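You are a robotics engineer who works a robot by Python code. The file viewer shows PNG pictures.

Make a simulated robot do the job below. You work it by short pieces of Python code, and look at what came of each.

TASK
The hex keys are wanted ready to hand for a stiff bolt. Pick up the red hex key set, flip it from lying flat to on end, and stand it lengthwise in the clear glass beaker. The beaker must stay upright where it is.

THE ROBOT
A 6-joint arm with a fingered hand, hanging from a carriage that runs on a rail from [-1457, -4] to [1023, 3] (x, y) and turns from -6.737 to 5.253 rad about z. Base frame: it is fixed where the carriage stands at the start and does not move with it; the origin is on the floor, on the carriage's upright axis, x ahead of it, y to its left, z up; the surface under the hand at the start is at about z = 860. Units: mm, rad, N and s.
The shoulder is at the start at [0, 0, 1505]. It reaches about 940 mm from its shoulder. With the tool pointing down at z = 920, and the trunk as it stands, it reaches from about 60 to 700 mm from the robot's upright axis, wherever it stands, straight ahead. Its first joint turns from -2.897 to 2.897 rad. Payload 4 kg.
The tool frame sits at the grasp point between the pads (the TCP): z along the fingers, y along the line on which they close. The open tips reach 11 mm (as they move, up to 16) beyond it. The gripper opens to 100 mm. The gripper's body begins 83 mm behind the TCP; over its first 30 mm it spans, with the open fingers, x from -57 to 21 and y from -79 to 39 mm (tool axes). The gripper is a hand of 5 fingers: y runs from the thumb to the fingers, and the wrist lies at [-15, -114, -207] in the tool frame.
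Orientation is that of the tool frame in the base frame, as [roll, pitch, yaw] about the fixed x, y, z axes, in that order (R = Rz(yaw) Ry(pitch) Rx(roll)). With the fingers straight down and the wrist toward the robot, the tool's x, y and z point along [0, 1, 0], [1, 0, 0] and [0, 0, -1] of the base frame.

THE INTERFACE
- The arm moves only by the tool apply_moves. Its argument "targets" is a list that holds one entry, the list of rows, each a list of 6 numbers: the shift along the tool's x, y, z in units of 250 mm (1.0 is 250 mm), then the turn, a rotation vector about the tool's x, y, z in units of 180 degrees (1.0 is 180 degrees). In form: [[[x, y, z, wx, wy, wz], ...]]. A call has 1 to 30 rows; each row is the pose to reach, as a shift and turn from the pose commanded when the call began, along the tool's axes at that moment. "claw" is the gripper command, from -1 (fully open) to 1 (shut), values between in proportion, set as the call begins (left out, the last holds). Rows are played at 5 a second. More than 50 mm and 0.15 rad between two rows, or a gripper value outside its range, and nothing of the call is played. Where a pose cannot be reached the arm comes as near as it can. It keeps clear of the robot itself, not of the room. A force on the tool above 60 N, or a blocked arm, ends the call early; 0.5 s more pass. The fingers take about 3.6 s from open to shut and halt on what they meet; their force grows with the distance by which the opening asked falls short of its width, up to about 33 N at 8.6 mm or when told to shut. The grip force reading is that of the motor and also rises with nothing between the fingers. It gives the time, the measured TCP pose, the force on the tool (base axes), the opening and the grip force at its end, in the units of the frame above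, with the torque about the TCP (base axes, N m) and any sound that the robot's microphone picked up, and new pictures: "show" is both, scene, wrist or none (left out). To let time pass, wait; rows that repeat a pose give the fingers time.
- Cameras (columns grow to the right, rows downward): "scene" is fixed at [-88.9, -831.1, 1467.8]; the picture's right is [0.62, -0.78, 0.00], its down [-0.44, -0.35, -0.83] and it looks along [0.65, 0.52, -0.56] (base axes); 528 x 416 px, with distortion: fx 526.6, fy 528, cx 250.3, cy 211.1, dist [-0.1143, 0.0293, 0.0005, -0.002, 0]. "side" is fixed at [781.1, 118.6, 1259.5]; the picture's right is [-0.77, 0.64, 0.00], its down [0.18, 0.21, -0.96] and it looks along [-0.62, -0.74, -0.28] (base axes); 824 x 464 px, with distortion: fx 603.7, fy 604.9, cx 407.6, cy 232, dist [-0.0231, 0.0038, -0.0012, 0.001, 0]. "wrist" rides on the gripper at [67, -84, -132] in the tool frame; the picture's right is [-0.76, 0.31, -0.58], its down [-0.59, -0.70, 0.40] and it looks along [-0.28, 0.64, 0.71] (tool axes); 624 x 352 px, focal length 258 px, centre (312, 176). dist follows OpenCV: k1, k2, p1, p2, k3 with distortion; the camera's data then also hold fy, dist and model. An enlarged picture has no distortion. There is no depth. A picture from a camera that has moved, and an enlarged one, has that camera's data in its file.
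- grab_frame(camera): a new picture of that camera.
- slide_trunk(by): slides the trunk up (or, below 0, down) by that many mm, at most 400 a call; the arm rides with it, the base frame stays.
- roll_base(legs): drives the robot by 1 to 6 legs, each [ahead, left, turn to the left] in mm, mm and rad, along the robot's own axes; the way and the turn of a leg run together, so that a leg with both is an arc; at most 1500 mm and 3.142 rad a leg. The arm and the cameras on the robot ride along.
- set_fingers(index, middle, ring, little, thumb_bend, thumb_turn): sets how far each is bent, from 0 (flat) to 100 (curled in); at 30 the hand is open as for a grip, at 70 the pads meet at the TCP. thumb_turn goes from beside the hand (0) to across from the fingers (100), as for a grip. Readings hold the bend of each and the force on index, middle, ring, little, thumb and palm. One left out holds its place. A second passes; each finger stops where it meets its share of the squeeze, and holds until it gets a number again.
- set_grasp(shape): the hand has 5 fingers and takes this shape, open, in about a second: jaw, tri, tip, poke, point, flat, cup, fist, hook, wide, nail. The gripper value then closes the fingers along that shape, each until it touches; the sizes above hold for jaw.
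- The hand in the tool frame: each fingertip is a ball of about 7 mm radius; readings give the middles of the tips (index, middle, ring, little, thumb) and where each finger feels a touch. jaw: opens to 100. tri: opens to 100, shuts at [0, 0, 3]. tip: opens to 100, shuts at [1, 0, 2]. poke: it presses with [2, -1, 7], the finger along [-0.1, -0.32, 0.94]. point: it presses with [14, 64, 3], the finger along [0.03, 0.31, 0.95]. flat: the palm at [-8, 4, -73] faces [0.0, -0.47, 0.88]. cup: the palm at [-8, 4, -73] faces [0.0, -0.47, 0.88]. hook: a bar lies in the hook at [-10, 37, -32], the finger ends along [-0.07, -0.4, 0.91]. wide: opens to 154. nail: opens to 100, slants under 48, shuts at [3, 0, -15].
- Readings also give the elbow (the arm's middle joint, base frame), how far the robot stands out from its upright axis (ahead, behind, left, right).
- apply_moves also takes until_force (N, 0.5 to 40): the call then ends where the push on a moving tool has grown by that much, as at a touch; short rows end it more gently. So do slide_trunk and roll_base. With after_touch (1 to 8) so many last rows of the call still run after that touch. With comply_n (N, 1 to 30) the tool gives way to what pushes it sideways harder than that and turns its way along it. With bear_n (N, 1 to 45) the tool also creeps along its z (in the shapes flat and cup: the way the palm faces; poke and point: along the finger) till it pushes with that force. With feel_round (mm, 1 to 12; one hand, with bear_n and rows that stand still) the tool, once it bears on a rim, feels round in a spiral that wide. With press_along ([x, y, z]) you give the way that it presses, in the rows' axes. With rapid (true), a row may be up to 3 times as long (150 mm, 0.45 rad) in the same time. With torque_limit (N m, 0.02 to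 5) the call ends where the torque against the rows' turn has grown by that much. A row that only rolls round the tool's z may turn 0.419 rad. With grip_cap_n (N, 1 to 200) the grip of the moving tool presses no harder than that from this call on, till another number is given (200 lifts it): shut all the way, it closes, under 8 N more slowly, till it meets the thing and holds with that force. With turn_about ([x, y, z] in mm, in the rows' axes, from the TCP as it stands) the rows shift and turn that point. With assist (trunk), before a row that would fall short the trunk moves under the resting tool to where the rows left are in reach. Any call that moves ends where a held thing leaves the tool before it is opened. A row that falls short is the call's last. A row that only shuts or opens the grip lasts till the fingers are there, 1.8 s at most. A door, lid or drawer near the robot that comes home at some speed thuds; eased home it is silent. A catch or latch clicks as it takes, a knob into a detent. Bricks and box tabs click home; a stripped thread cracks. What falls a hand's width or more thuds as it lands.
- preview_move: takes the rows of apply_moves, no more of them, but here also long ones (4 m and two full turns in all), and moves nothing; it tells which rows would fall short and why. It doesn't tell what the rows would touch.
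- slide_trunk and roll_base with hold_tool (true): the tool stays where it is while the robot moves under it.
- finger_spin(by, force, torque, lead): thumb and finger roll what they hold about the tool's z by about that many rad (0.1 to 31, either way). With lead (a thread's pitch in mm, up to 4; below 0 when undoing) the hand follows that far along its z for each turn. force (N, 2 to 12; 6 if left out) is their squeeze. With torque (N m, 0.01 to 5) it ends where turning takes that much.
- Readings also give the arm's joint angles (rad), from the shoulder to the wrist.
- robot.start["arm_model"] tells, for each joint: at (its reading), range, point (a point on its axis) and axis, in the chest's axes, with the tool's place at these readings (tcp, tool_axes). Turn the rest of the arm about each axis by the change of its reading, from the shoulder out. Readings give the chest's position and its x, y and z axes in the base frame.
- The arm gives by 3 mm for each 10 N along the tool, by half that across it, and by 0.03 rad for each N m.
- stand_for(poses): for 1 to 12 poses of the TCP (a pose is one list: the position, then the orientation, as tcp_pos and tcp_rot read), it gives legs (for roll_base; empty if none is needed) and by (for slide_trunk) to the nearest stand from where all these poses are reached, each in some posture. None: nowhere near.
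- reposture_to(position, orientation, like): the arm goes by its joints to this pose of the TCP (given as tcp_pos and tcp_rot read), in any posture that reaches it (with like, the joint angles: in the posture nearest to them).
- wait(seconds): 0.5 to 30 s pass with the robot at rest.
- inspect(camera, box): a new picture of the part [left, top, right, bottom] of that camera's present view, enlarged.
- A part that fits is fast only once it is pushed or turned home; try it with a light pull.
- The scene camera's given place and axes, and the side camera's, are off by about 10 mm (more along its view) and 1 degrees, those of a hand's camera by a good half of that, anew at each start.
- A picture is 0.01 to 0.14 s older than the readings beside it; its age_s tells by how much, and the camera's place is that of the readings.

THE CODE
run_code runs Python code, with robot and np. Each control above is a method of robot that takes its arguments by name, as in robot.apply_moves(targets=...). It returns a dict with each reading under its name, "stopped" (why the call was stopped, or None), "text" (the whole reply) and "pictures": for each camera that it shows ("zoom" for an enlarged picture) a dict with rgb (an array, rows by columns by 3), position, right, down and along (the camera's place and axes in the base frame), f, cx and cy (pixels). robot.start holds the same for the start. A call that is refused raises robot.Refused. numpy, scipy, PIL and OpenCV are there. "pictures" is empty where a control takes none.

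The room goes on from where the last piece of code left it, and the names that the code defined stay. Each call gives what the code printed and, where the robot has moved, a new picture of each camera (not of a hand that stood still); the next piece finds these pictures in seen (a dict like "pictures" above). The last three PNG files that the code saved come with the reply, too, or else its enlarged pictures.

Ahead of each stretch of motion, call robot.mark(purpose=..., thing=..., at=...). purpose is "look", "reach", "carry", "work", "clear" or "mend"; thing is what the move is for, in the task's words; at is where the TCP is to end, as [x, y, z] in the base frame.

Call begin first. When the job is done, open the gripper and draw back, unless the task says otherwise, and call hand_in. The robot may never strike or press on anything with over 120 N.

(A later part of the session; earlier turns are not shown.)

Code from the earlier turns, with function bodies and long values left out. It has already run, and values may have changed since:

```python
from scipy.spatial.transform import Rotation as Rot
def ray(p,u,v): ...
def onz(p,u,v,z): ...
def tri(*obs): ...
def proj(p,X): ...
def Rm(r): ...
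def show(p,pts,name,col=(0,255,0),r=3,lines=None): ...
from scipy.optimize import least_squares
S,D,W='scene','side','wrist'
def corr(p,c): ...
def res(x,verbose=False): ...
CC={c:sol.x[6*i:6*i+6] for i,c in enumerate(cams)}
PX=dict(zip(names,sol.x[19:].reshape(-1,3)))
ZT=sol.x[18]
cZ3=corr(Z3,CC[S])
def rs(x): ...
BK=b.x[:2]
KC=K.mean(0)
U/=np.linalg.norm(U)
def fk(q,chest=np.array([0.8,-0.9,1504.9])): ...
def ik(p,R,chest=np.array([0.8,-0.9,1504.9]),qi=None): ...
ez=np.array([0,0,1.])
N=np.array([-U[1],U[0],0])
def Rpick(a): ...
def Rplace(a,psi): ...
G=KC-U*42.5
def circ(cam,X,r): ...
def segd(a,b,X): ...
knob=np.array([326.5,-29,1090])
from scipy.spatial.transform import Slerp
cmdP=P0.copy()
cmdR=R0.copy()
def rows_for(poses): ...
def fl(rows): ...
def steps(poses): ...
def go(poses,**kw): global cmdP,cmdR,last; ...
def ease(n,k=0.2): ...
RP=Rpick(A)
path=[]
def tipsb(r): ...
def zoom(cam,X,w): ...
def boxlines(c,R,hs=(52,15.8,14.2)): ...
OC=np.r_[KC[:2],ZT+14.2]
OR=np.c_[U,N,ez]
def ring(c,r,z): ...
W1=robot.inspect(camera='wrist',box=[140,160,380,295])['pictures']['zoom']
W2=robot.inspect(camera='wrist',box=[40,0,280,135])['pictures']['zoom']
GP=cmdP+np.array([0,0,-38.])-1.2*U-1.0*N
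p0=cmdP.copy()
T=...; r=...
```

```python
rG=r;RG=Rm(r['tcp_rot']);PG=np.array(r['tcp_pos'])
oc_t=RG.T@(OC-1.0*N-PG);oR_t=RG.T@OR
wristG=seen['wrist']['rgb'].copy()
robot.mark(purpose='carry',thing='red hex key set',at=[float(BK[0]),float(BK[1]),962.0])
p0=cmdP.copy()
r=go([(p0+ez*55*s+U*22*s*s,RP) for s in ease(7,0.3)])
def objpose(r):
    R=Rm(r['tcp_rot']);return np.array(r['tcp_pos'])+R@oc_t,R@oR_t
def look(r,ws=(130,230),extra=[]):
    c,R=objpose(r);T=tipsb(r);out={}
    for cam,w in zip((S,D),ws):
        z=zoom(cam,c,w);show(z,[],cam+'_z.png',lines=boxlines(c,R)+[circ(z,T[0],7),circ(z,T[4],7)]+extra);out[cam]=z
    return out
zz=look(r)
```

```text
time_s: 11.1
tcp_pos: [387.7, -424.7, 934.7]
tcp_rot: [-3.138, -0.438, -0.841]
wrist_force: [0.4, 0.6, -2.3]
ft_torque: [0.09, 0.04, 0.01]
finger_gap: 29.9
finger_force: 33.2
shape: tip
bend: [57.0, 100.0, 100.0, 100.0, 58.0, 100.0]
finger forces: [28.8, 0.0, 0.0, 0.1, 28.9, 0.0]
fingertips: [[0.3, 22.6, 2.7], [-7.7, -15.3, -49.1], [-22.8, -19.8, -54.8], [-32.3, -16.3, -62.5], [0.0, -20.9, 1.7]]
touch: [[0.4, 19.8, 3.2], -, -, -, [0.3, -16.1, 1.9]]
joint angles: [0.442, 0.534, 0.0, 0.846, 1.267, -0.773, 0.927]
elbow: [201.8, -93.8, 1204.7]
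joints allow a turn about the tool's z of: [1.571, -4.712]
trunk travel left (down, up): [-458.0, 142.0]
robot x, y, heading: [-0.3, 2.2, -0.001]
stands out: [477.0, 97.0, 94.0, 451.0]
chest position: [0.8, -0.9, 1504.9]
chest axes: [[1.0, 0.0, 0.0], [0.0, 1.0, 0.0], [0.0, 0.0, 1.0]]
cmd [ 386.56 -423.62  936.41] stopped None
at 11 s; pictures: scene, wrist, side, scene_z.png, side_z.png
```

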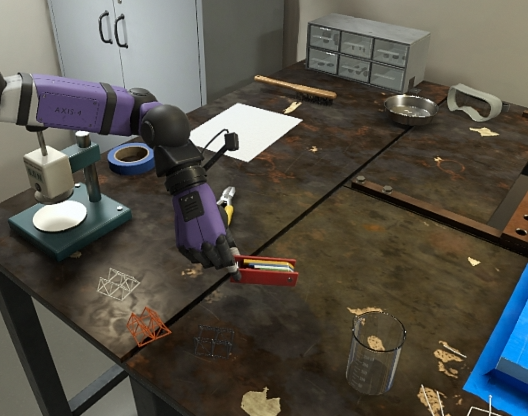

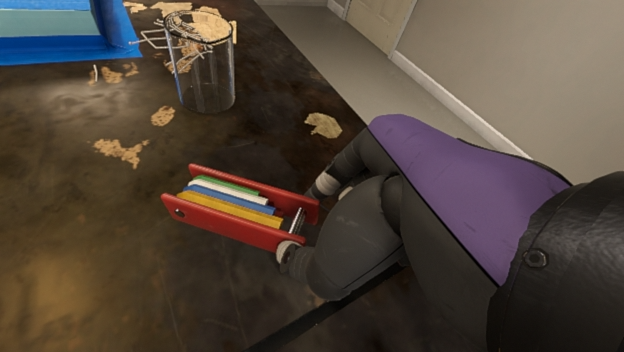

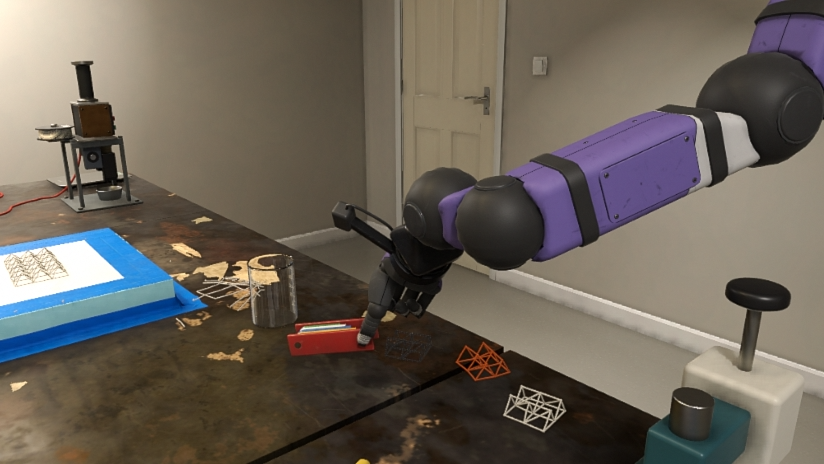

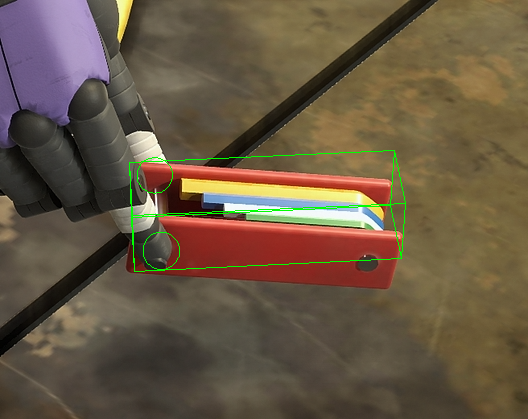

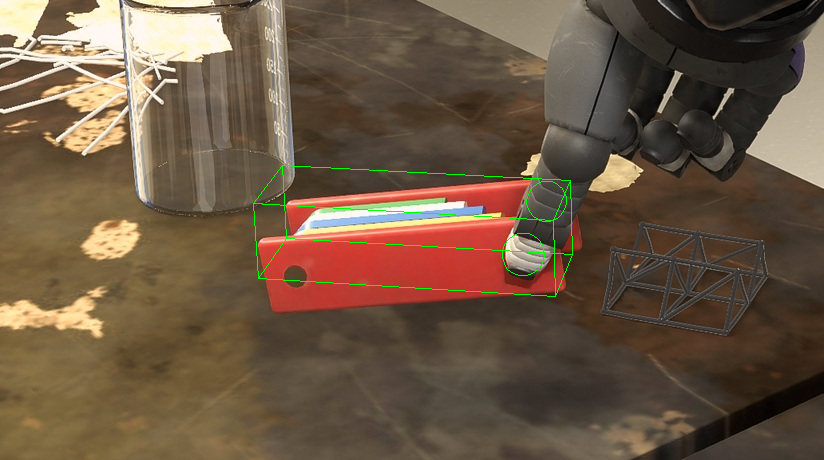

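```python
HS=np.array([52,15.8,14.2])
def fitobj(r,obs):
    c,R=objpose(r)
    def f(x):
        RR=R@Rot.from_rotvec(x[3:]).as_matrix();o=[]
        for p,l,uv in obs: o+=list((proj(p,c+R@x[:3]+RR@np.array(l))[0]-uv))
        return np.r_[o,x[:3]*0.2,x[3:]*5]
    s_=least_squares(f,np.zeros(6));x=s_.x;print('shift',x[:3],'deg',np.degrees(x[3:]),'res',s_.fun[:-6])
    c2=c+R@x[:3];R2=R@Rot.from_rotvec(x[3:]).as_matrix();Rt=Rm(r['tcp_rot'])
    return Rt.T@(c2-np.array(r['tcp_pos'])),Rt.T@R2
obs=[(zz[S],HS*[1,-1,1],(403,232)),(zz[S],HS*[1,1,1],(392,179)),(zz[S],HS*[1,-1,-1],(392,290)),(zz[S],HS*[-1,-1,-1],(127,271)),(zz[S],HS*[-1,1,1],(138,162)),
     (zz[D],HS*[1,1,1],(258,239)),(zz[D],HS*[1,-1,1],(286,201)),(zz[D],HS*[1,1,-1],(273,312)),(zz[D],HS*[-1,1,-1],(566,291)),(zz[D],HS*[-1,-1,-1],(582,250))]
oc_t,oR_t=fitobj(r,obs);print(oc_t,oR_t,np.degrees(np.arctan2(oR_t[2,0],oR_t[0,0])))
print('tips in obj',(np.array(r['fingertips'])-oc_t)@oR_t)
print('spout',onz(cZ3,155,68,956.6)[:2]-BK)
def Robj(psi):
    w=np.array([np.cos(psi),np.sin(psi),0]);return np.c_[-ez,np.cross(-w,-ez),-w]
def place(psi,zb):
    R=Robj(np.radians(psi))@oR_t.T;return np.r_[BK,zb+52]-R@oc_t,R
for psi in(-120,-110,-100,-95,-90,-80):
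    for zb,dz in((980,0),(866,0),(866,-40),(866,-90)):
        p,R=place(psi,zb);ch=np.array([0.8,-0.9,1504.9+dz]);q,e=ik(p,R,ch);print(psi,zb,dz,p,q,round(e,1),fk(q,ch)[2][3])
```

```text
shift [-1.4  -1.47 -6.19] deg [ 0.19  8.47 -0.02] res [ 1.45  1.52  1.44  1.35 -1.57 -2.09  0.04  0.13 -4.73 -0.01 -0.95 -0.28
 -0.38 -1.18  0.43  1.31 -1.38  0.06 -0.78 -0.47]
[33.08  0.83 27.56] [[ 0.83 -0.    0.55]
 [-0.   -1.   -0.  ]
 [ 0.55 -0.   -0.83]] 33.513039520836024
tips in obj [[ -41.08  -21.73    2.63]
 [ -76.32   16.19   41.4 ]
 [ -92.05   20.7    37.82]
 [-104.23   17.21   38.99]
 [ -41.85   21.77    3.3 ]]
spout [ 2.58 38.74]
-120 980 0 [ 384.15 -666.05 1074.8 ] [ 0.84  0.73  0.    0.79  0.51 -0.42 -1.17] 0.0 [ 184.76 -206.02 1253.48]
-120 866 0 [ 384.15 -666.05  960.8 ] [ 0.88  0.86  0.    0.22  0.36 -0.   -0.96] 23.7 [ 194.87 -235.73 1289.67]
-120 866 -40 [ 384.15 -666.05  960.8 ] [ 0.85  0.9   0.    0.22  0.43 -0.05 -0.97] 5.4 [ 207.44 -238.07 1264.45]
-120 866 -90 [ 384.15 -666.05  960.8 ] [ 0.84  0.75  0.    0.67  0.49 -0.33 -1.12] 0.0 [ 188.19 -210.86 1170.09]
-110 980 0 [ 383.35 -665.84 1074.8 ] [ 0.92  0.63  0.    0.97  0.27 -0.49 -1.2 ] 0.0 [ 151.6  -199.93 1227.82]
-110 866 0 [ 383.35 -665.84  960.8 ] [ 0.94  0.84  0.    0.22  0.2   0.04 -1.07] 9.5 [ 179.41 -244.55 1286.12]
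-110 866 -40 [ 383.35 -665.84  960.8 ] [ 0.93  0.71  0.    0.59  0.24 -0.2  -1.12] 0.0 [ 163.92 -218.03 1209.21]
-110 866 -90 [ 383.35 -665.84  960.8 ] [ 0.92  0.64  0.    0.88  0.26 -0.41 -1.18] 0.0 [ 153.14 -202.62 1140.62]
-100 980 0 [ 382.51 -665.77 1074.8 ] [ 1.02  0.59  0.    1.04 -0.01 -0.52 -1.19] 0.0 [ 125.35 -203.69 1217.68]
-100 866 0 [ 382.51 -665.77  960.8 ] [ 1.02  0.84  0.    0.21 -0.01  0.06 -1.2 ] 1.5 [ 157.99 -257.04 1283.96]
-100 866 -40 [ 382.51 -665.77  960.8 ] [ 1.02  0.65  0.    0.71 -0.01 -0.25 -1.19] 0.0 [ 134.14 -217.93 1192.42]
-100 866 -90 [ 382.51 -665.77  960.8 ] [ 1.02  0.6   0.    0.96 -0.01 -0.44 -1.19] 0.0 [ 126.56 -205.65 1129.61]
-95 980 0 [ 382.1  -665.79 1074.8 ] [ 1.07  0.59  0.    1.05 -0.15 -0.52 -1.18] 0.0 [ 114.61 -209.37 1217.3 ]
-95 866 0 [ 382.1  -665.79  960.8 ] [ 1.07  0.83  0.    0.22 -0.13  0.06 -1.26] 1.1 [ 145.56 -263.94 1283.58]
-95 866 -40 [ 382.1  -665.79  960.8 ] [ 1.07  0.65  0.    0.72 -0.13 -0.25 -1.22] 0.0 [ 123.   -223.42 1191.62]
-95 866 -90 [ 382.1  -665.79  960.8 ] [ 1.07  0.6   0.    0.96 -0.15 -0.44 -1.19] 0.0 [ 115.86 -211.19 1129.12]
-90 980 0 [ 381.68 -665.85 1074.8 ] [ 1.12  0.6   0.    1.03 -0.29 -0.51 -1.17] 0.0 [ 105.33 -217.65 1219.91]
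-90 866 0 [ 381.68 -665.85  960.8 ] [ 1.11  0.84  0.    0.22 -0.24  0.04 -1.33] 3.3 [ 133.5  -270.38 1283.77]
-90 866 -40 [ 381.68 -665.85  960.8 ] [ 1.12  0.66  0.    0.69 -0.26 -0.24 -1.25] 0.0 [ 113.83 -232.53 1195.27]
-90 866 -90 [ 381.68 -665.85  960.8 ] [ 1.12  0.61  0.    0.94 -0.28 -0.44 -1.2 ] 0.0 [ 106.69 -219.49 1131.82]
-80 980 0 [ 380.88 -666.07 1074.8 ] [ 1.21  0.66  0.    0.92 -0.56 -0.47 -1.18] 0.0 [  90.62 -241.92 1234.77]
-80 866 0 [ 380.88 -666.07  960.8 ] [ 1.19  0.84  0.    0.22 -0.44 -0.01 -1.44] 13.7 [ 113.8  -280.85 1285.84]
-80 866 -40 [ 380.88 -666.07  960.8 ] [ 1.21  0.76  0.    0.5  -0.49 -0.18 -1.35] 0.0 [ 101.48 -265.05 1221.55]
-80 866 -90 [ 380.88 -666.07  960.8 ] [ 1.21  0.67  0.    0.83 -0.53 -0.39 -1.23] 0.0 [  92.4  -244.67 1147.85]
at 11 s; pictures: none, as the robot has not moved
```

```python
PSI=-100;wv=np.array([np.cos(np.radians(PSI)),np.sin(np.radians(PSI)),0])
pe,Re=place(PSI,975);pe=pe+4*wv
p0=cmdP.copy();sl=Slerp([0,1],Rot.from_matrix([cmdR,Re]))
c1=p0+[5,-25,110];c2=pe+[0,110,25]
path=[((1-s)**3*p0+3*s*(1-s)**2*c1+3*s*s*(1-s)*c2+s**3*pe,sl(min(s,1)).as_matrix()) for s in ease(22)]
import itertools
surf=np.array([[u,a*15.8,b*14.2] for u in np.linspace(-52,52,9) for a in(-1,0,1) for b in(-1,0,1)])
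def dbeaker(X):
    dr=np.maximum(np.linalg.norm(X[:,:2]-BK,axis=1)-40,0);dz=np.maximum(X[:,2]-958,0);return np.hypot(dr,dz).min()
q=np.array(r['joint angles'])
for p,R in path:
    q,e=ik(p,R,qi=q);P=fk(q)[2];X=(surf@oR_t.T+oc_t)@R.T+p
    print(p,q,round(e,1),'knob',round(segd(P[3],P[4],knob)),'bk',round(dbeaker(X)),'low',round(X[:,2].min()),'cam',(p+R@[67,-84,-132]).round())
print(steps(path));print(robot.preview_move(targets=fl(rows_for(path)))['text'])
```

```text
[ 386.65 -424.11  938.53] [ 0.44  0.53  0.    0.87  1.29 -0.77  0.89] 0.0 knob 137 bk 135 low 905 cam [ 453. -370. 1086.]
[ 386.92 -425.72  944.8 ] [ 0.43  0.53  0.    0.89  1.3  -0.75  0.82] 0.0 knob 138 bk 136 low 910 cam [ 456. -368. 1089.]
[ 387.29 -428.82  954.93] [ 0.43  0.53  0.    0.91  1.32 -0.73  0.72] 0.0 knob 139 bk 137 low 917 cam [ 461. -365. 1095.]
[ 387.66 -434.    968.46] [ 0.43  0.52  0.    0.95  1.34 -0.69  0.58] 0.0 knob 141 bk 137 low 926 cam [ 466. -361. 1101.]
[ 387.93 -441.84  984.38] [ 0.43  0.52  0.    1.    1.34 -0.65  0.42] 0.0 knob 143 bk 135 low 936 cam [ 470. -358. 1108.]
[ 387.98 -451.08  999.07] [ 0.44  0.51  0.    1.05  1.33 -0.61  0.26] 0.0 knob 147 bk 132 low 945 cam [ 472. -355. 1112.]
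[ 387.86 -461.61 1012.53] [ 0.46  0.49  0.    1.1   1.3  -0.58  0.11] 0.0 knob 151 bk 128 low 952 cam [ 471. -355. 1115.]
[ 387.57 -473.34 1024.74] [ 0.48  0.48  0.    1.15  1.25 -0.55 -0.03] 0.0 knob 156 bk 122 low 958 cam [ 469. -355. 1117.]
[ 387.16 -486.18 1035.68] [ 0.5   0.47  0.    1.19  1.18 -0.53 -0.16] 0.0 knob 162 bk 116 low 964 cam [ 464. -358. 1117.]
[ 386.65 -500.03 1045.35] [ 0.53  0.45  0.    1.23  1.11 -0.52 -0.28] 0.0 knob 170 bk 108 low 968 cam [ 457. -362. 1116.]
[ 386.06 -514.79 1053.73] [ 0.57  0.44  0.    1.26  1.02 -0.51 -0.4 ] 0.0 knob 179 bk 99 low 972 cam [ 448. -369. 1115.]
[ 385.43 -530.37 1060.81] [ 0.61  0.43  0.    1.29  0.92 -0.51 -0.5 ] 0.0 knob 189 bk 88 low 974 cam [ 438. -377. 1112.]
[ 384.77 -546.68 1066.57] [ 0.66  0.43  0.    1.3   0.81 -0.51 -0.6 ] 0.0 knob 200 bk 76 low 976 cam [ 426. -387. 1109.]
[ 384.12 -563.62 1071.  ] [ 0.71  0.43  0.    1.3   0.69 -0.52 -0.69] 0.0 knob 213 bk 64 low 978 cam [ 412. -400. 1106.]
[ 383.5  -581.09 1074.1 ] [ 0.77  0.43  0.    1.29  0.57 -0.52 -0.78] 0.0 knob 226 bk 50 low 979 cam [ 398. -414. 1103.]
[ 382.94 -599.   1075.84] [ 0.82  0.45  0.    1.27  0.44 -0.53 -0.86] 0.0 knob 240 bk 35 low 979 cam [ 383. -430. 1100.]
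[ 382.47 -617.25 1076.21] [ 0.88  0.47  0.    1.23  0.31 -0.53 -0.94] 0.0 knob 254 bk 22 low 979 cam [ 368. -449. 1096.]
[ 382.1  -635.75 1075.21] [ 0.93  0.51  0.    1.17  0.19 -0.52 -1.02] 0.0 knob 268 bk 20 low 978 cam [ 352. -469. 1093.]
[ 381.91 -650.58 1073.41] [ 0.98  0.55  0.    1.11  0.1  -0.52 -1.09] 0.0 knob 280 bk 19 low 977 cam [ 340. -487. 1090.]
[ 381.84 -661.21 1071.59] [ 1.    0.58  0.    1.06  0.03 -0.51 -1.15] 0.0 knob 290 bk 18 low 976 cam [ 331. -500. 1088.]
[ 381.82 -667.58 1070.27] [ 1.02  0.6   0.    1.02 -0.   -0.5  -1.18] 0.0 knob 296 bk 17 low 975 cam [ 326. -508. 1087.]
[ 381.82 -669.71 1069.8 ] [ 1.03  0.6   0.    1.01 -0.02 -0.5  -1.19] 0.0 knob 298 bk 17 low 975 cam [ 325. -510. 1087.]
(np.float64(18.530839604937007), 0.13963612330248795)
every row is in reach
fingertips at the last pose, as now bent (base frame): [[404.0, -676.0, 1068.0], [372.0, -631.0, 1103.0], [368.0, -633.0, 1119.0], [371.0, -632.0, 1131.0], [361.0, -667.0, 1068.0]]
at 11 s; pictures: scene, wrist, side
```

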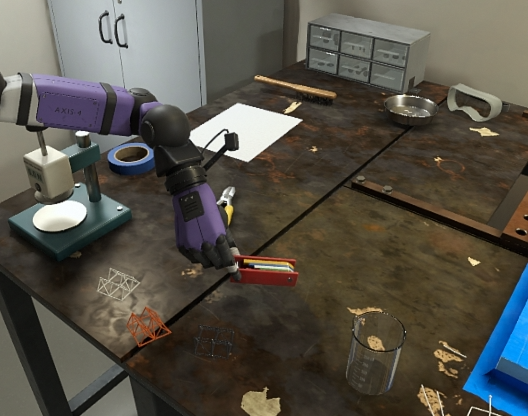

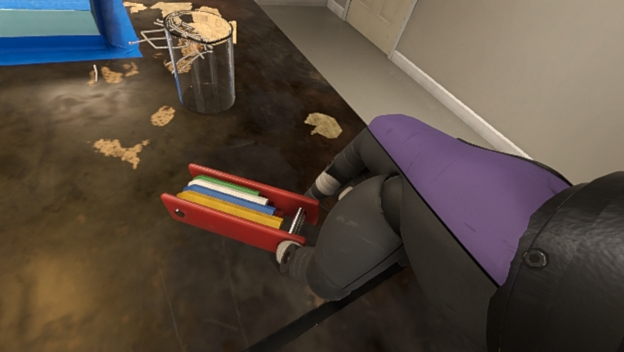

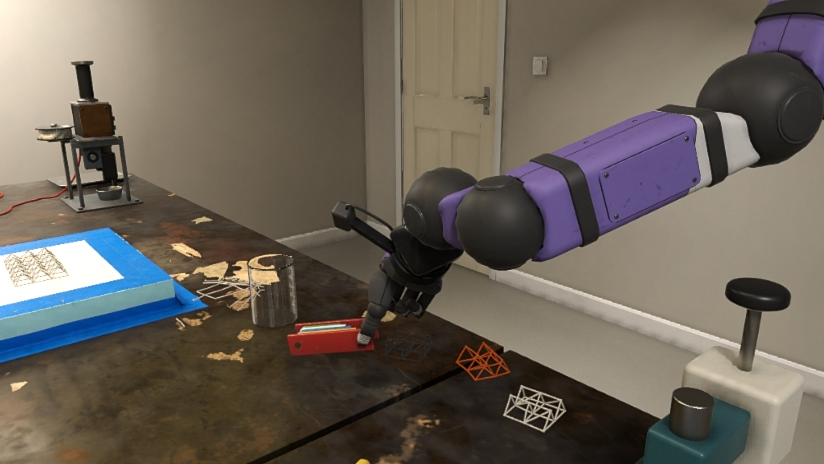

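```python
robot.mark(purpose='carry',thing='red hex key set',at=[float(pe[0]),float(pe[1]),963.0])
r=go(path)
zz=look(r,ws=(190,330),extra=[ring(BK,34.5,956.6)])
```

```text
time_s: 15.9
tcp_pos: [382.6, -669.5, 1067.3]
tcp_rot: [3.136, 0.988, 1.387]
wrist_force: [-0.6, 0.2, -2.8]
ft_torque: [-0.01, -0.01, 0.01]
finger_gap: 30.2
finger_force: 32.8
shape: tip
bend: [56.0, 100.0, 100.0, 100.0, 58.0, 100.0]
finger forces: [29.0, 0.0, 0.0, 0.0, 28.9, 0.1]
fingertips: [[-0.5, 22.4, 3.6], [-7.7, -15.3, -49.1], [-22.8, -19.8, -54.8], [-32.3, -16.3, -62.5], [0.0, -20.9, 1.7]]
touch: [[0.3, 20.1, 4.7], -, -, -, [-0.2, -15.7, 2.4]]
joint angles: [1.019, 0.613, 0.0, 0.984, -0.005, -0.48, -1.19]
elbow: [129.2, -209.4, 1221.3]
joints allow a turn about the tool's z of: [0.873, -1.047]
trunk travel left (down, up): [-458.0, 142.0]
robot x, y, heading: [-0.3, 2.2, -0.001]
stands out: [437.0, 97.0, 99.0, 688.0]
chest position: [0.8, -0.9, 1504.9]
chest axes: [[1.0, 0.0, 0.0], [0.0, 1.0, 0.0], [0.0, 0.0, 1.0]]
cmd [ 381.82 -669.71 1069.8 ] stopped None
at 16 s; pictures: scene, wrist, side, scene_z.png, side_z.png
```

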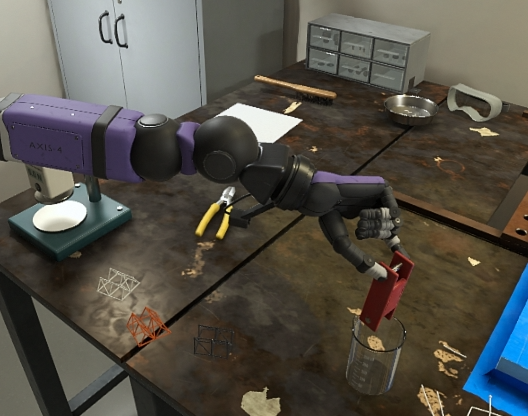

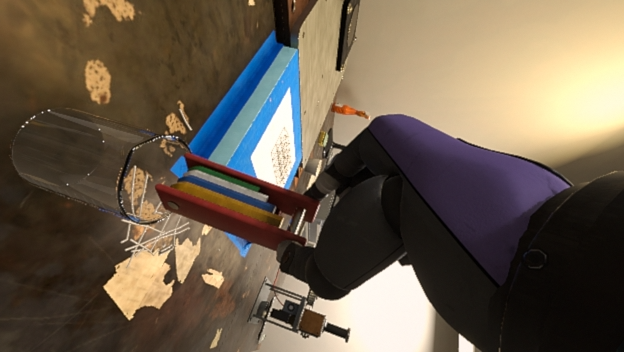

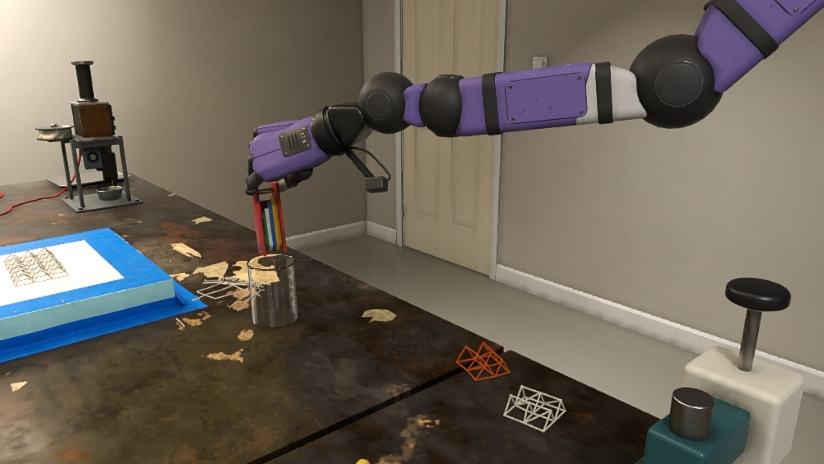

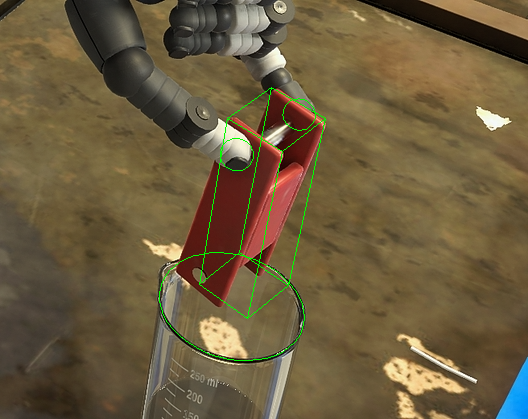

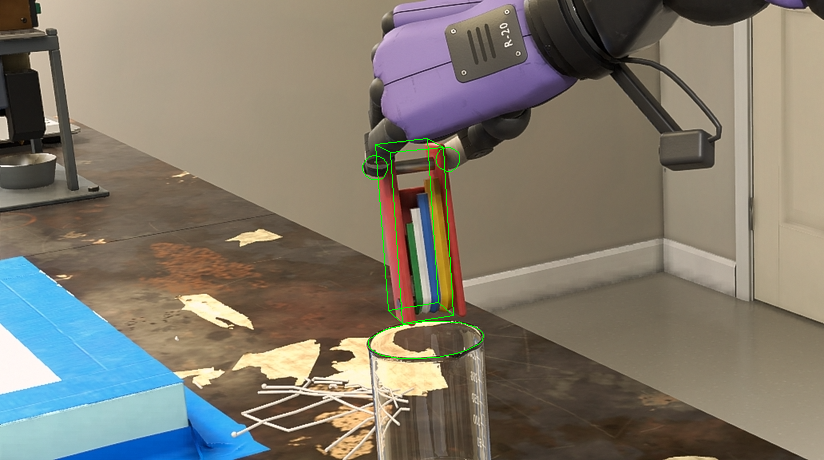

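```python
oc_t=RG.T@(OC-1.0*N-PG);oR_t=RG.T@OR
zz=look(r,ws=(125,175),extra=[ring(BK,34.5,956.6)])
Wz=corr(robot.inspect(camera='wrist',box=[100,120,340,255])['pictures']['zoom'],CC[W]);show(Wz,[],'w1.png',lines=boxlines(*objpose(r))+[ring(BK,34.5,956.6)])
```

```text
at 16 s; pictures: scene_z.png, side_z.png, w1.png
```

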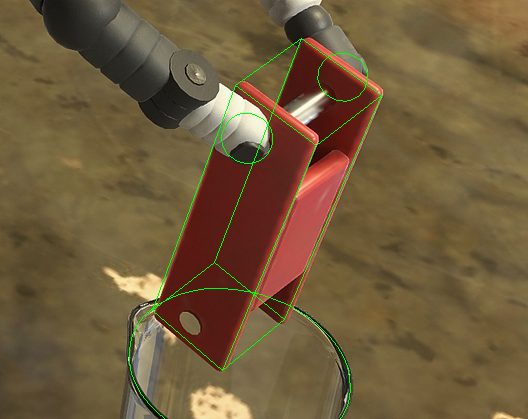

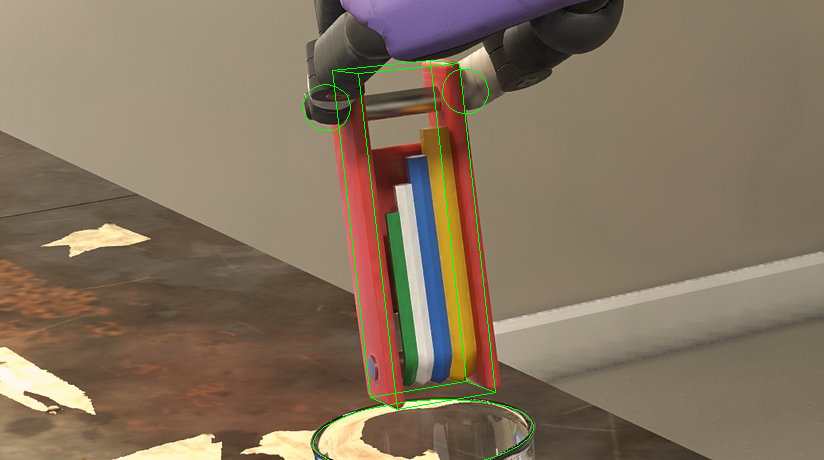

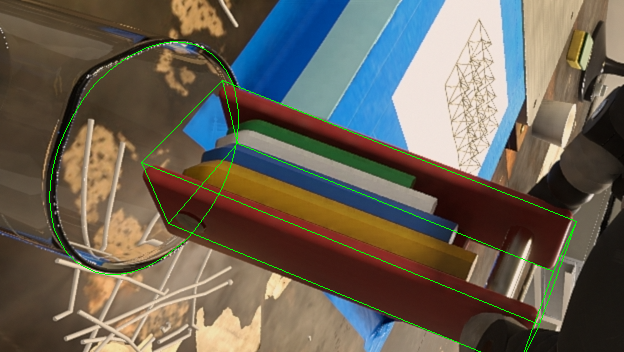

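```python
obs=[(zz[S],HS*[-1,1,1],(238,79)),(zz[S],HS*[-1,1,-1],(319,137)),(zz[S],HS*[-1,-1,1],(305,35)),(zz[S],HS*[-1,-1,-1],(386,90)),(zz[S],HS*[1,1,1],(154,316)),(zz[S],HS*[1,1,-1],(222,371)),(zz[S],HS*[1,-1,-1],(286,319)),
     (zz[D],HS*[1,1,1],(497,390)),(zz[D],HS*[1,-1,1],(394,405)),(zz[D],HS*[1,-1,-1],(368,395)),(zz[D],HS*[-1,1,1],(459,61)),(zz[D],HS*[-1,-1,-1],(331,69))]
oc_t,oR_t=fitobj(r,obs);print(oc_t,oR_t)
print('tips in obj',(np.array(r['fingertips'])-oc_t)@oR_t)
c,R=objpose(r);print('bottom',c+52*R[:,0],'axis',R[:,0])
Rt=Rm(r['tcp_rot']);pt=np.array(r['tcp_pos'])
ip=tri((zz[S],178,92),(zz[D],515,62));print(ip,Rt.T@(ip[0]-pt));ip_t=Rt.T@(ip[0]-pt)
th=np.array(r['fingertips'][4]);ix=np.array(r['fingertips'][0])
for sh in(0,4,6,8):
    p,R=place(PSI,ZT+3);p=p+sh*wv;rg=ring(BK,31.5,957.7)
    print(sh,min(segd(p+R@th,p+R@ip_t,X) for X in rg),min(segd(p+R@ix,p+R@np.array([6,40,-28]),X) for X in rg))
for zb,dz in((965,0),(935,0),(935-60,-60),(865,-60)):
    p,R=place(PSI,zb);p=p+6*wv;ch=np.array([0.8,-0.9,1504.9+dz]);q,e=ik(p,R,ch);print(zb,dz,p,q,round(e,1))
```

```text
shift [-0.96 -0.35 -0.23] deg [0.2  0.78 0.82] res [-0.73  1.08 -0.92  2.67 -1.47 -0.63 -2.3   1.13  0.69 -4.66  3.45 -0.73
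  1.    1.59 -1.8  -0.75  3.16  2.    2.82 -1.25 -3.15 -0.63 -1.72 -0.58]
[36.   -0.31 22.36] [[ 0.9  -0.01  0.44]
 [-0.02 -1.    0.  ]
 [ 0.44 -0.01 -0.9 ]]
tips in obj [[-41.38 -22.06   0.99]
 [-70.21  16.11  45.29]
 [-86.21  20.86  43.84]
 [-98.17  17.55  46.64]
 [-41.07  21.24   2.91]]
bottom [ 383.2  -661.48  973.4 ] axis [ 0.01  0.13 -0.99]
(array([ 354.78, -647.47, 1077.84]), [0.0, 0.0]) [  0.33 -31.26 -19.81]
0 5.697248650242852 4.147176561962106
4 6.477172838585869 4.446520894662521
6 6.632915266326567 4.733754496535174
8 6.978573513636619 4.791154678788765
965 0 [ 381.93 -672.03 1059.14] [ 1.    0.58  0.    0.94  0.04 -0.29 -1.27] 0.0
935 0 [ 381.93 -672.03 1029.14] [ 1.    0.61  0.    0.8   0.04 -0.18 -1.27] 0.0
875 -60 [ 381.93 -672.03  969.14] [ 1.    0.61  0.    0.8   0.04 -0.18 -1.27] 0.0
865 -60 [ 381.93 -672.03  959.14] [ 1.    0.62  0.    0.74  0.04 -0.14 -1.27] 0.0
at 16 s; pictures: none, as the robot has not moved
```

```python
p1,R1=place(PSI,940);p1=p1+5*wv+np.array([-0.8,0,2.0])
robot.mark(purpose='carry',thing='red hex key set',at=[float(p1[0]),float(p1[1]),965.0])
p0=cmdP.copy();sl=Slerp([0,1],Rot.from_matrix([cmdR,R1]))
fr=[.2,.5,.8,1,1,1,1];fz=[.03,.12,.26,.45,.68,.88,1]
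path=[(np.r_[(p0+(p1-p0)*a)[:2],p0[2]+(p1[2]-p0[2])*b],sl(a).as_matrix()) for a,b in zip(fr,fz)]
r=go(path,until_force=4)
c,R=objpose(r);print('bottom',c+52*R[:,0],'axis',R[:,0],BK)
zz=look(r,ws=(150,260),extra=[ring(BK,34.5,956.6)])
```

```text
time_s: 18.0
tcp_pos: [380.6, -670.0, 1035.0]
tcp_rot: [3.104, 1.123, 1.355]
wrist_force: [-0.3, -0.5, -1.8]
ft_torque: [0.0, -0.02, 0.01]
finger_gap: 30.3
finger_force: 33.2
shape: tip
bend: [56.0, 100.0, 100.0, 100.0, 58.0, 100.0]
finger forces: [28.9, 0.0, 0.1, 0.1, 28.9, 0.1]
fingertips: [[-0.5, 22.4, 3.6], [-7.7, -15.3, -49.1], [-22.8, -19.8, -54.8], [-32.3, -16.3, -62.5], [0.9, -21.1, 1.8]]
touch: [[0.3, 20.1, 4.4], -, -, -, [1.0, -16.4, 1.7]]
joint angles: [1.002, 0.595, 0.0, 0.838, 0.047, -0.204, -1.271]
elbow: [129.5, -199.3, 1217.9]
joints allow a turn about the tool's z of: [0.524, -1.047]
trunk travel left (down, up): [-458.0, 142.0]
robot x, y, heading: [-0.3, 2.2, -0.001]
stands out: [434.0, 98.0, 99.0, 688.0]
chest position: [0.7, -0.8, 1504.9]
chest axes: [[1.0, 0.0, -0.0001], [0.0, 1.0, 0.0002], [0.0001, -0.0002, 1.0]]
cmd [ 381.3  -671.05 1036.14] stopped None
bottom [ 380.14 -674.73  940.87] axis [-0. -0. -1.] [ 382.55 -670.56]
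at 18 s; pictures: scene, wrist, side, scene_z.png, side_z.png
```

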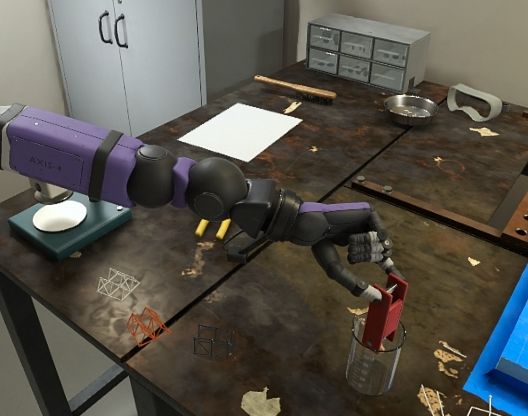

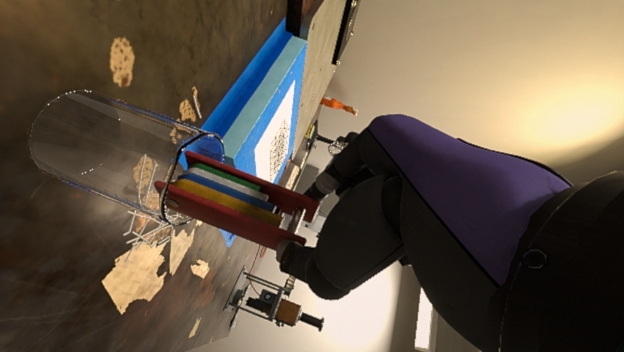

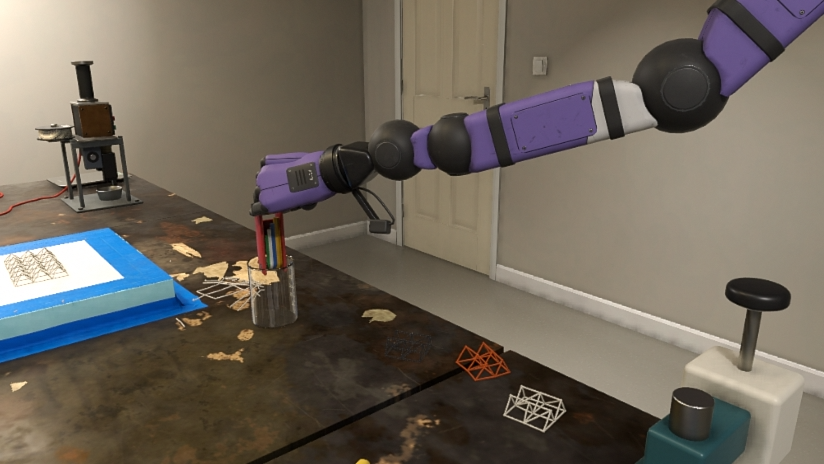

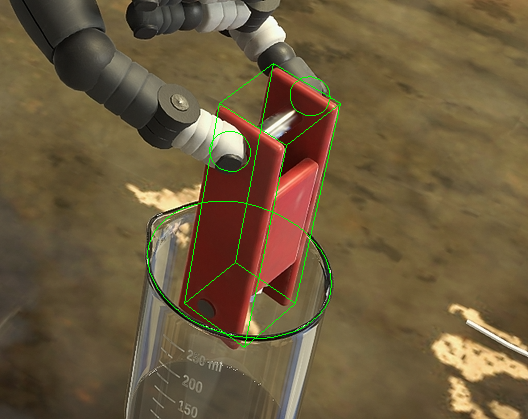

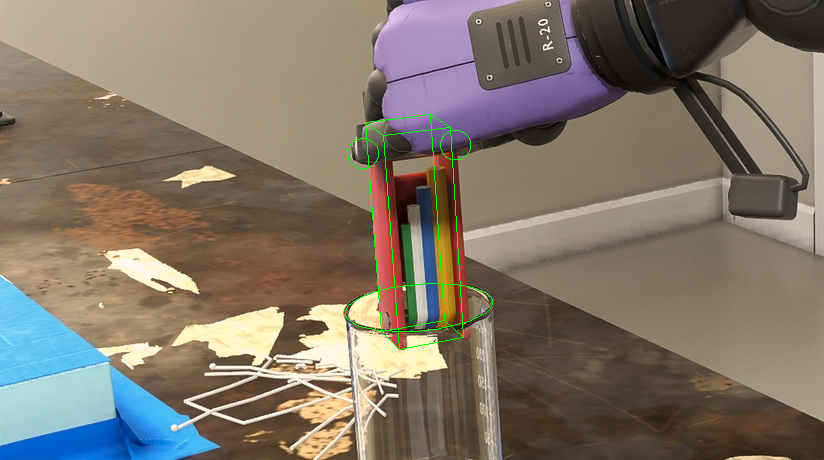

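```python
rprev=r
r=robot.slide_trunk(by=-60,until_force=4);print(r['text'])
cmdP=cmdP+np.array([0,0,r['chest position'][2]-rprev['chest position'][2]])
c,R=objpose(r);print('bottom',c+52*R[:,0],'axis',R[:,0],BK);print(tipsb(r))
T=tipsb(r)
for cam,w in((S,100),(D,140)):
    z=zoom(cam,np.r_[BK,965],w);show(z,[],cam+'_z.png',lines=[circ(z,T[0],7),circ(z,T[4],7),ring(BK,34.5,956.6)]);zz[cam]=z
Wz=corr(robot.inspect(camera='wrist',box=[150,130,430,300])['pictures']['zoom'],CC[W]);Wz['rgb']=(255*(Wz['rgb']/255.)**0.6);show(Wz,[],'w1.png')
```

```text
time_s: 22.2
tcp_pos: [380.4, -669.6, 975.1]
tcp_rot: [3.108, 1.123, 1.359]
wrist_force: [-0.9, -0.8, -1.7]
ft_torque: [0.05, -0.05, 0.0]
finger_gap: 30.3
finger_force: 33.0
shape: tip
bend: [57.0, 100.0, 100.0, 100.0, 58.0, 100.0]
finger forces: [28.6, 0.0, 0.0, 0.1, 28.6, 0.0]
fingertips: [[-0.5, 22.4, 3.6], [-7.7, -15.3, -49.1], [-22.8, -19.8, -54.8], [-32.3, -16.3, -62.5], [-0.3, -20.9, 1.9]]
touch: [[-0.3, 20.4, 3.6], -, -, -, [-0.5, -15.9, 1.6]]
joint angles: [1.002, 0.599, 0.0, 0.826, 0.045, -0.195, -1.271]
elbow: [130.8, -202.4, 1162.6]
trunk travel left (down, up): [-398.0, 202.0]
robot x, y, heading: [-0.3, 2.2, -0.001]
stands out: [434.0, 98.0, 99.0, 688.0]
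chest position: [0.4, -0.1, 1447.3]
chest axes: [[1.0, 0.0, -0.0001], [0.0, 1.0, 0.0002], [0.0001, -0.0002, 1.0]]
bottom [ 379.78 -674.3   880.97] axis [-0. -0. -1.] [ 382.55 -670.56]
[[ 401.82 -677.05  974.32]
 [ 372.34 -626.51 1003.07]
 [ 367.43 -627.02 1019.08]
 [ 371.21 -624.84 1031.02]
 [ 359.52 -667.64  974.24]]
at 22 s; pictures: scene, wrist, side, scene_z.png, side_z.png, w1.png
```

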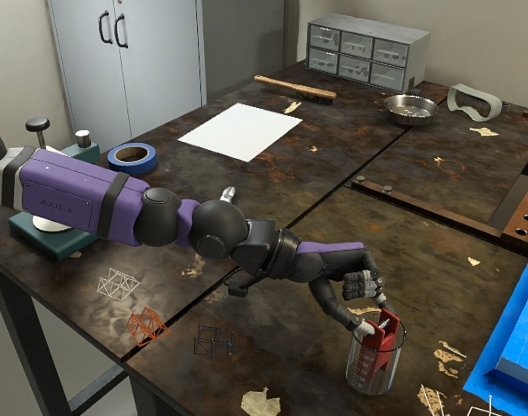

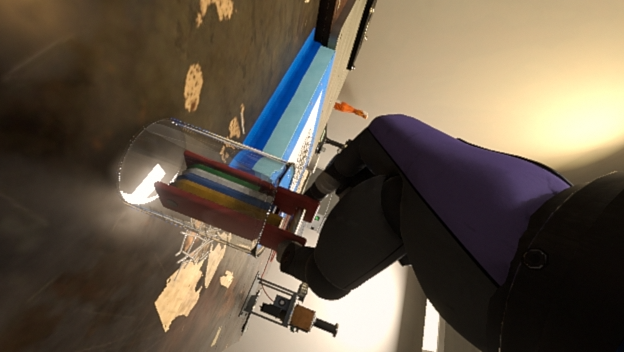

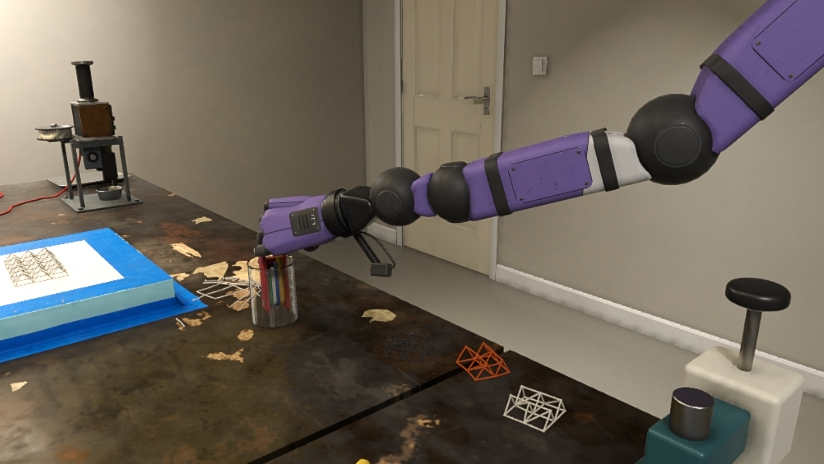

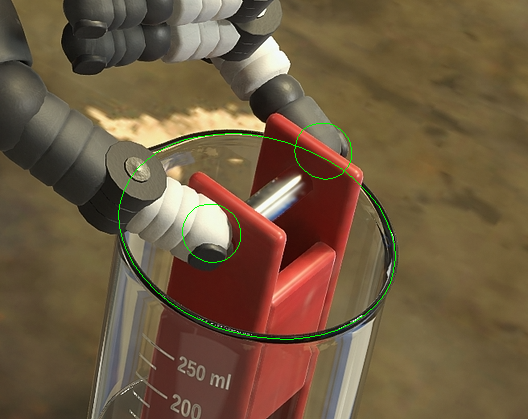

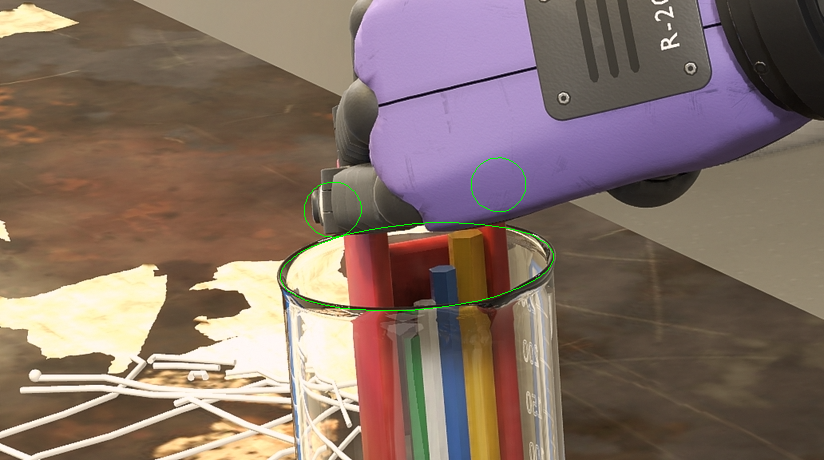

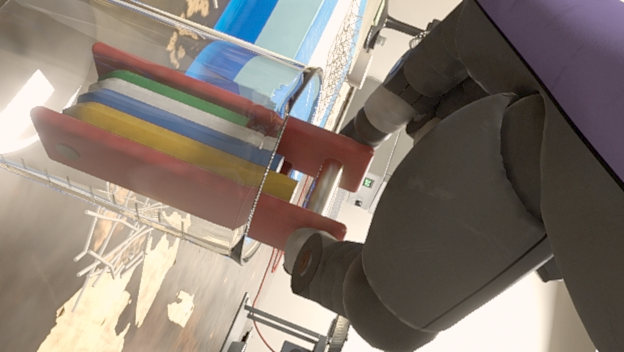

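```python
p0=cmdP.copy();dp=np.array([1.2,-1.0,-10.5])
r=go([(p0+dp*s,cmdR) for s in (0.3,0.6,0.8,0.92,1.0)],until_force=2.5)
c,R=objpose(r);print('bottom',c+52*R[:,0],'axis',R[:,0],BK);print(tipsb(r))
def look2(r):
    T=tipsb(r)
    for cam,w in((S,140),(D,200)):
        z=zoom(cam,np.r_[BK,925],w);show(z,[],cam+'_z.png',lines=[ring(BK,34.5,956.6)]);zz[cam]=z
    Wz=corr(robot.inspect(camera='wrist',box=[100,110,400,290])['pictures']['zoom'],CC[W]);Wz['rgb']=(255*(Wz['rgb']/255.)**0.6);show(Wz,[],'w1.png');zz[W]=Wz
look2(r)
```

```text
time_s: 23.6
tcp_pos: [381.4, -670.8, 965.5]
tcp_rot: [3.104, 1.123, 1.355]
wrist_force: [0.2, -0.5, -2.4]
ft_torque: [0.02, 0.06, -0.01]
finger_gap: 30.3
finger_force: 32.9
shape: tip
bend: [57.0, 100.0, 100.0, 100.0, 58.0, 100.0]
finger forces: [28.7, 0.1, 0.0, 0.0, 28.6, 0.0]
fingertips: [[-0.5, 22.4, 3.6], [-7.7, -15.3, -49.1], [-22.8, -19.8, -54.8], [-32.3, -16.3, -62.5], [-0.3, -20.9, 1.9]]
touch: [[0.2, 20.5, 4.5], -, -, -, [-0.1, -16.0, 1.9]]
joint angles: [0.998, 0.618, 0.0, 0.757, 0.049, -0.148, -1.267]
elbow: [133.2, -205.8, 1167.7]
joints allow a turn about the tool's z of: [0.524, -1.047]
trunk travel left (down, up): [-398.0, 202.0]
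robot x, y, heading: [-0.3, 2.2, -0.001]
stands out: [436.0, 98.0, 99.0, 689.0]
chest position: [0.4, -0.1, 1447.3]
chest axes: [[1.0, 0.0, -0.0001], [0.0, 1.0, 0.0001], [0.0001, -0.0001, 1.0]]
cmd [ 382.5  -672.05  968.04] stopped None
bottom [ 380.94 -675.53  871.37] axis [-0. -0. -1.] [ 382.55 -670.56]
[[ 402.82 -678.26  964.76]
 [ 373.31 -627.69  993.44]
 [ 368.37 -628.2  1009.44]
 [ 372.14 -626.02 1021.39]
 [ 360.52 -668.83  964.61]]
at 24 s; pictures: scene, wrist, side, scene_z.png, side_z.png, w1.png
```

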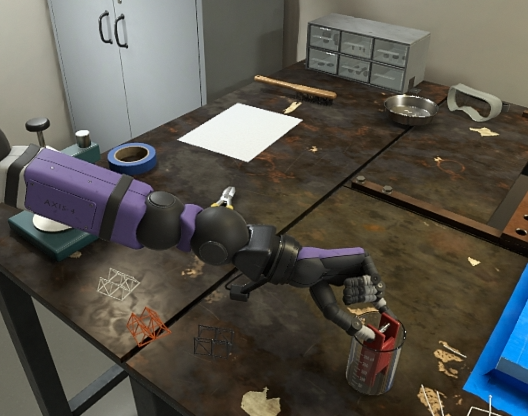

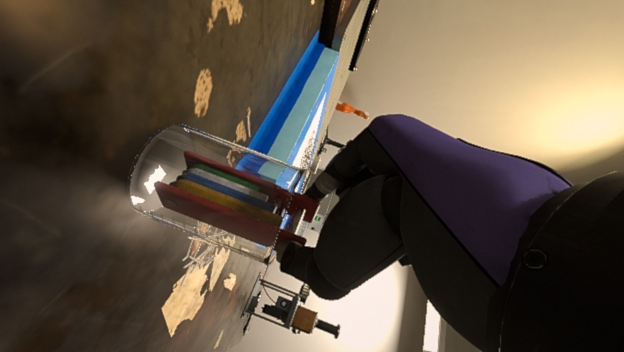

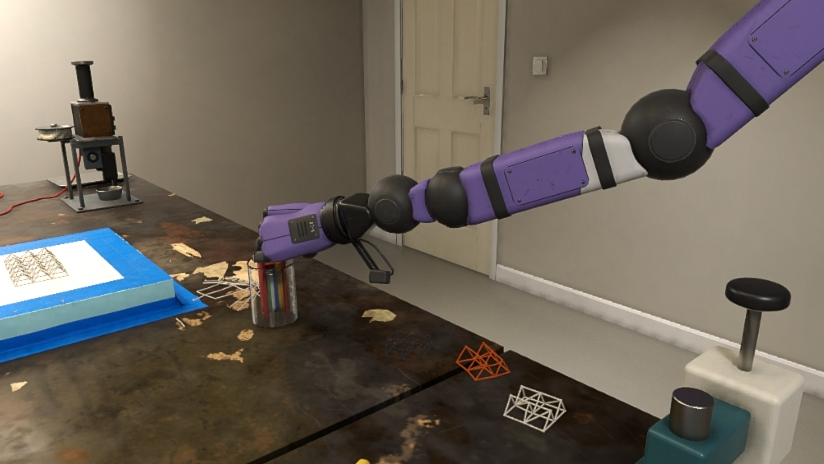

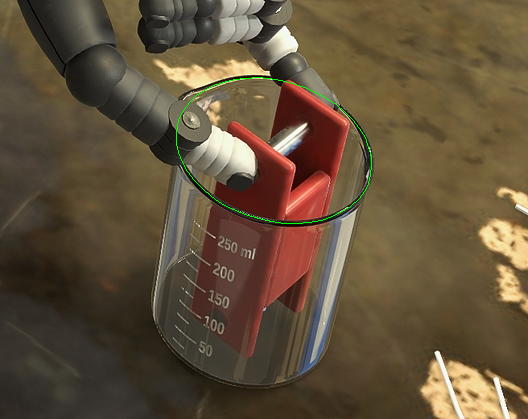

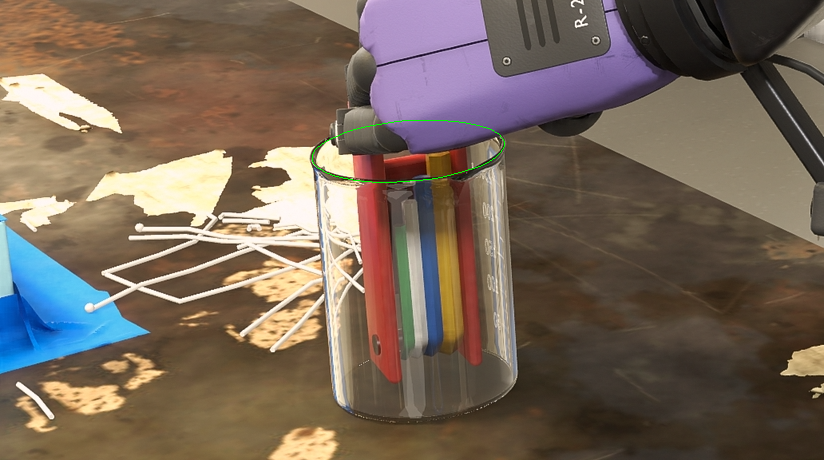

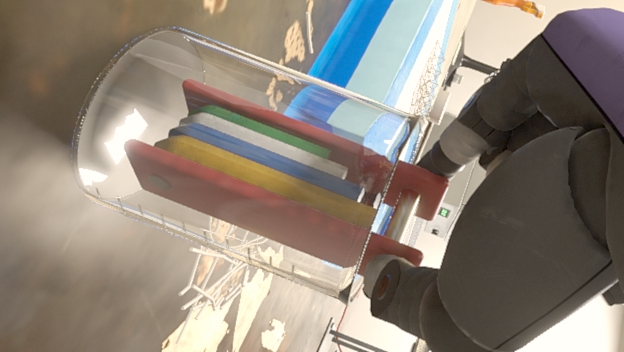

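```python
robot.mark(purpose='carry',thing='red hex key set',at=[float(v) for v in r['tcp_pos']])
r=go([(cmdP,cmdR)]*4,grip_cap_n=1)
look2(r)
```

```text
time_s: 24.9
tcp_pos: [381.4, -671.1, 964.8]
tcp_rot: [3.104, 1.123, 1.355]
wrist_force: [0.0, 1.0, -1.5]
mean force: [-0.21, 0.21, -1.76]
ft_torque: [-0.03, -0.02, 0.01]
finger_gap: 30.6
finger_force: 1.3
shape: tip
bend: [55.0, 98.0, 99.0, 100.0, 57.0, 100.0]
finger forces: [1.6, 0.1, 0.0, 0.1, 1.7, 0.1]
fingertips: [[-0.3, 23.9, 4.4], [-8.0, -14.4, -44.1], [-23.0, -17.8, -51.0], [-32.4, -16.4, -59.8], [1.1, -23.9, 2.4]]
touch: [[1.3, 18.5, 1.1], -, -, -, [0.9, -18.2, 3.0]]
joint angles: [1.0, 0.618, 0.0, 0.757, 0.047, -0.147, -1.267]
elbow: [133.2, -205.8, 1167.7]
joints allow a turn about the tool's z of: [0.524, -1.047]
trunk travel left (down, up): [-398.0, 202.0]
robot x, y, heading: [-0.3, 2.2, -0.001]
stands out: [436.0, 98.0, 99.0, 689.0]
chest position: [0.4, -0.1, 1447.3]
chest axes: [[1.0, 0.0, -0.0001], [0.0, 1.0, 0.0001], [0.0001, -0.0001, 1.0]]
cmd [ 382.5  -672.05  968.04] stopped None
at 25 s; pictures: scene, wrist, side, scene_z.png, side_z.png, w1.png
```

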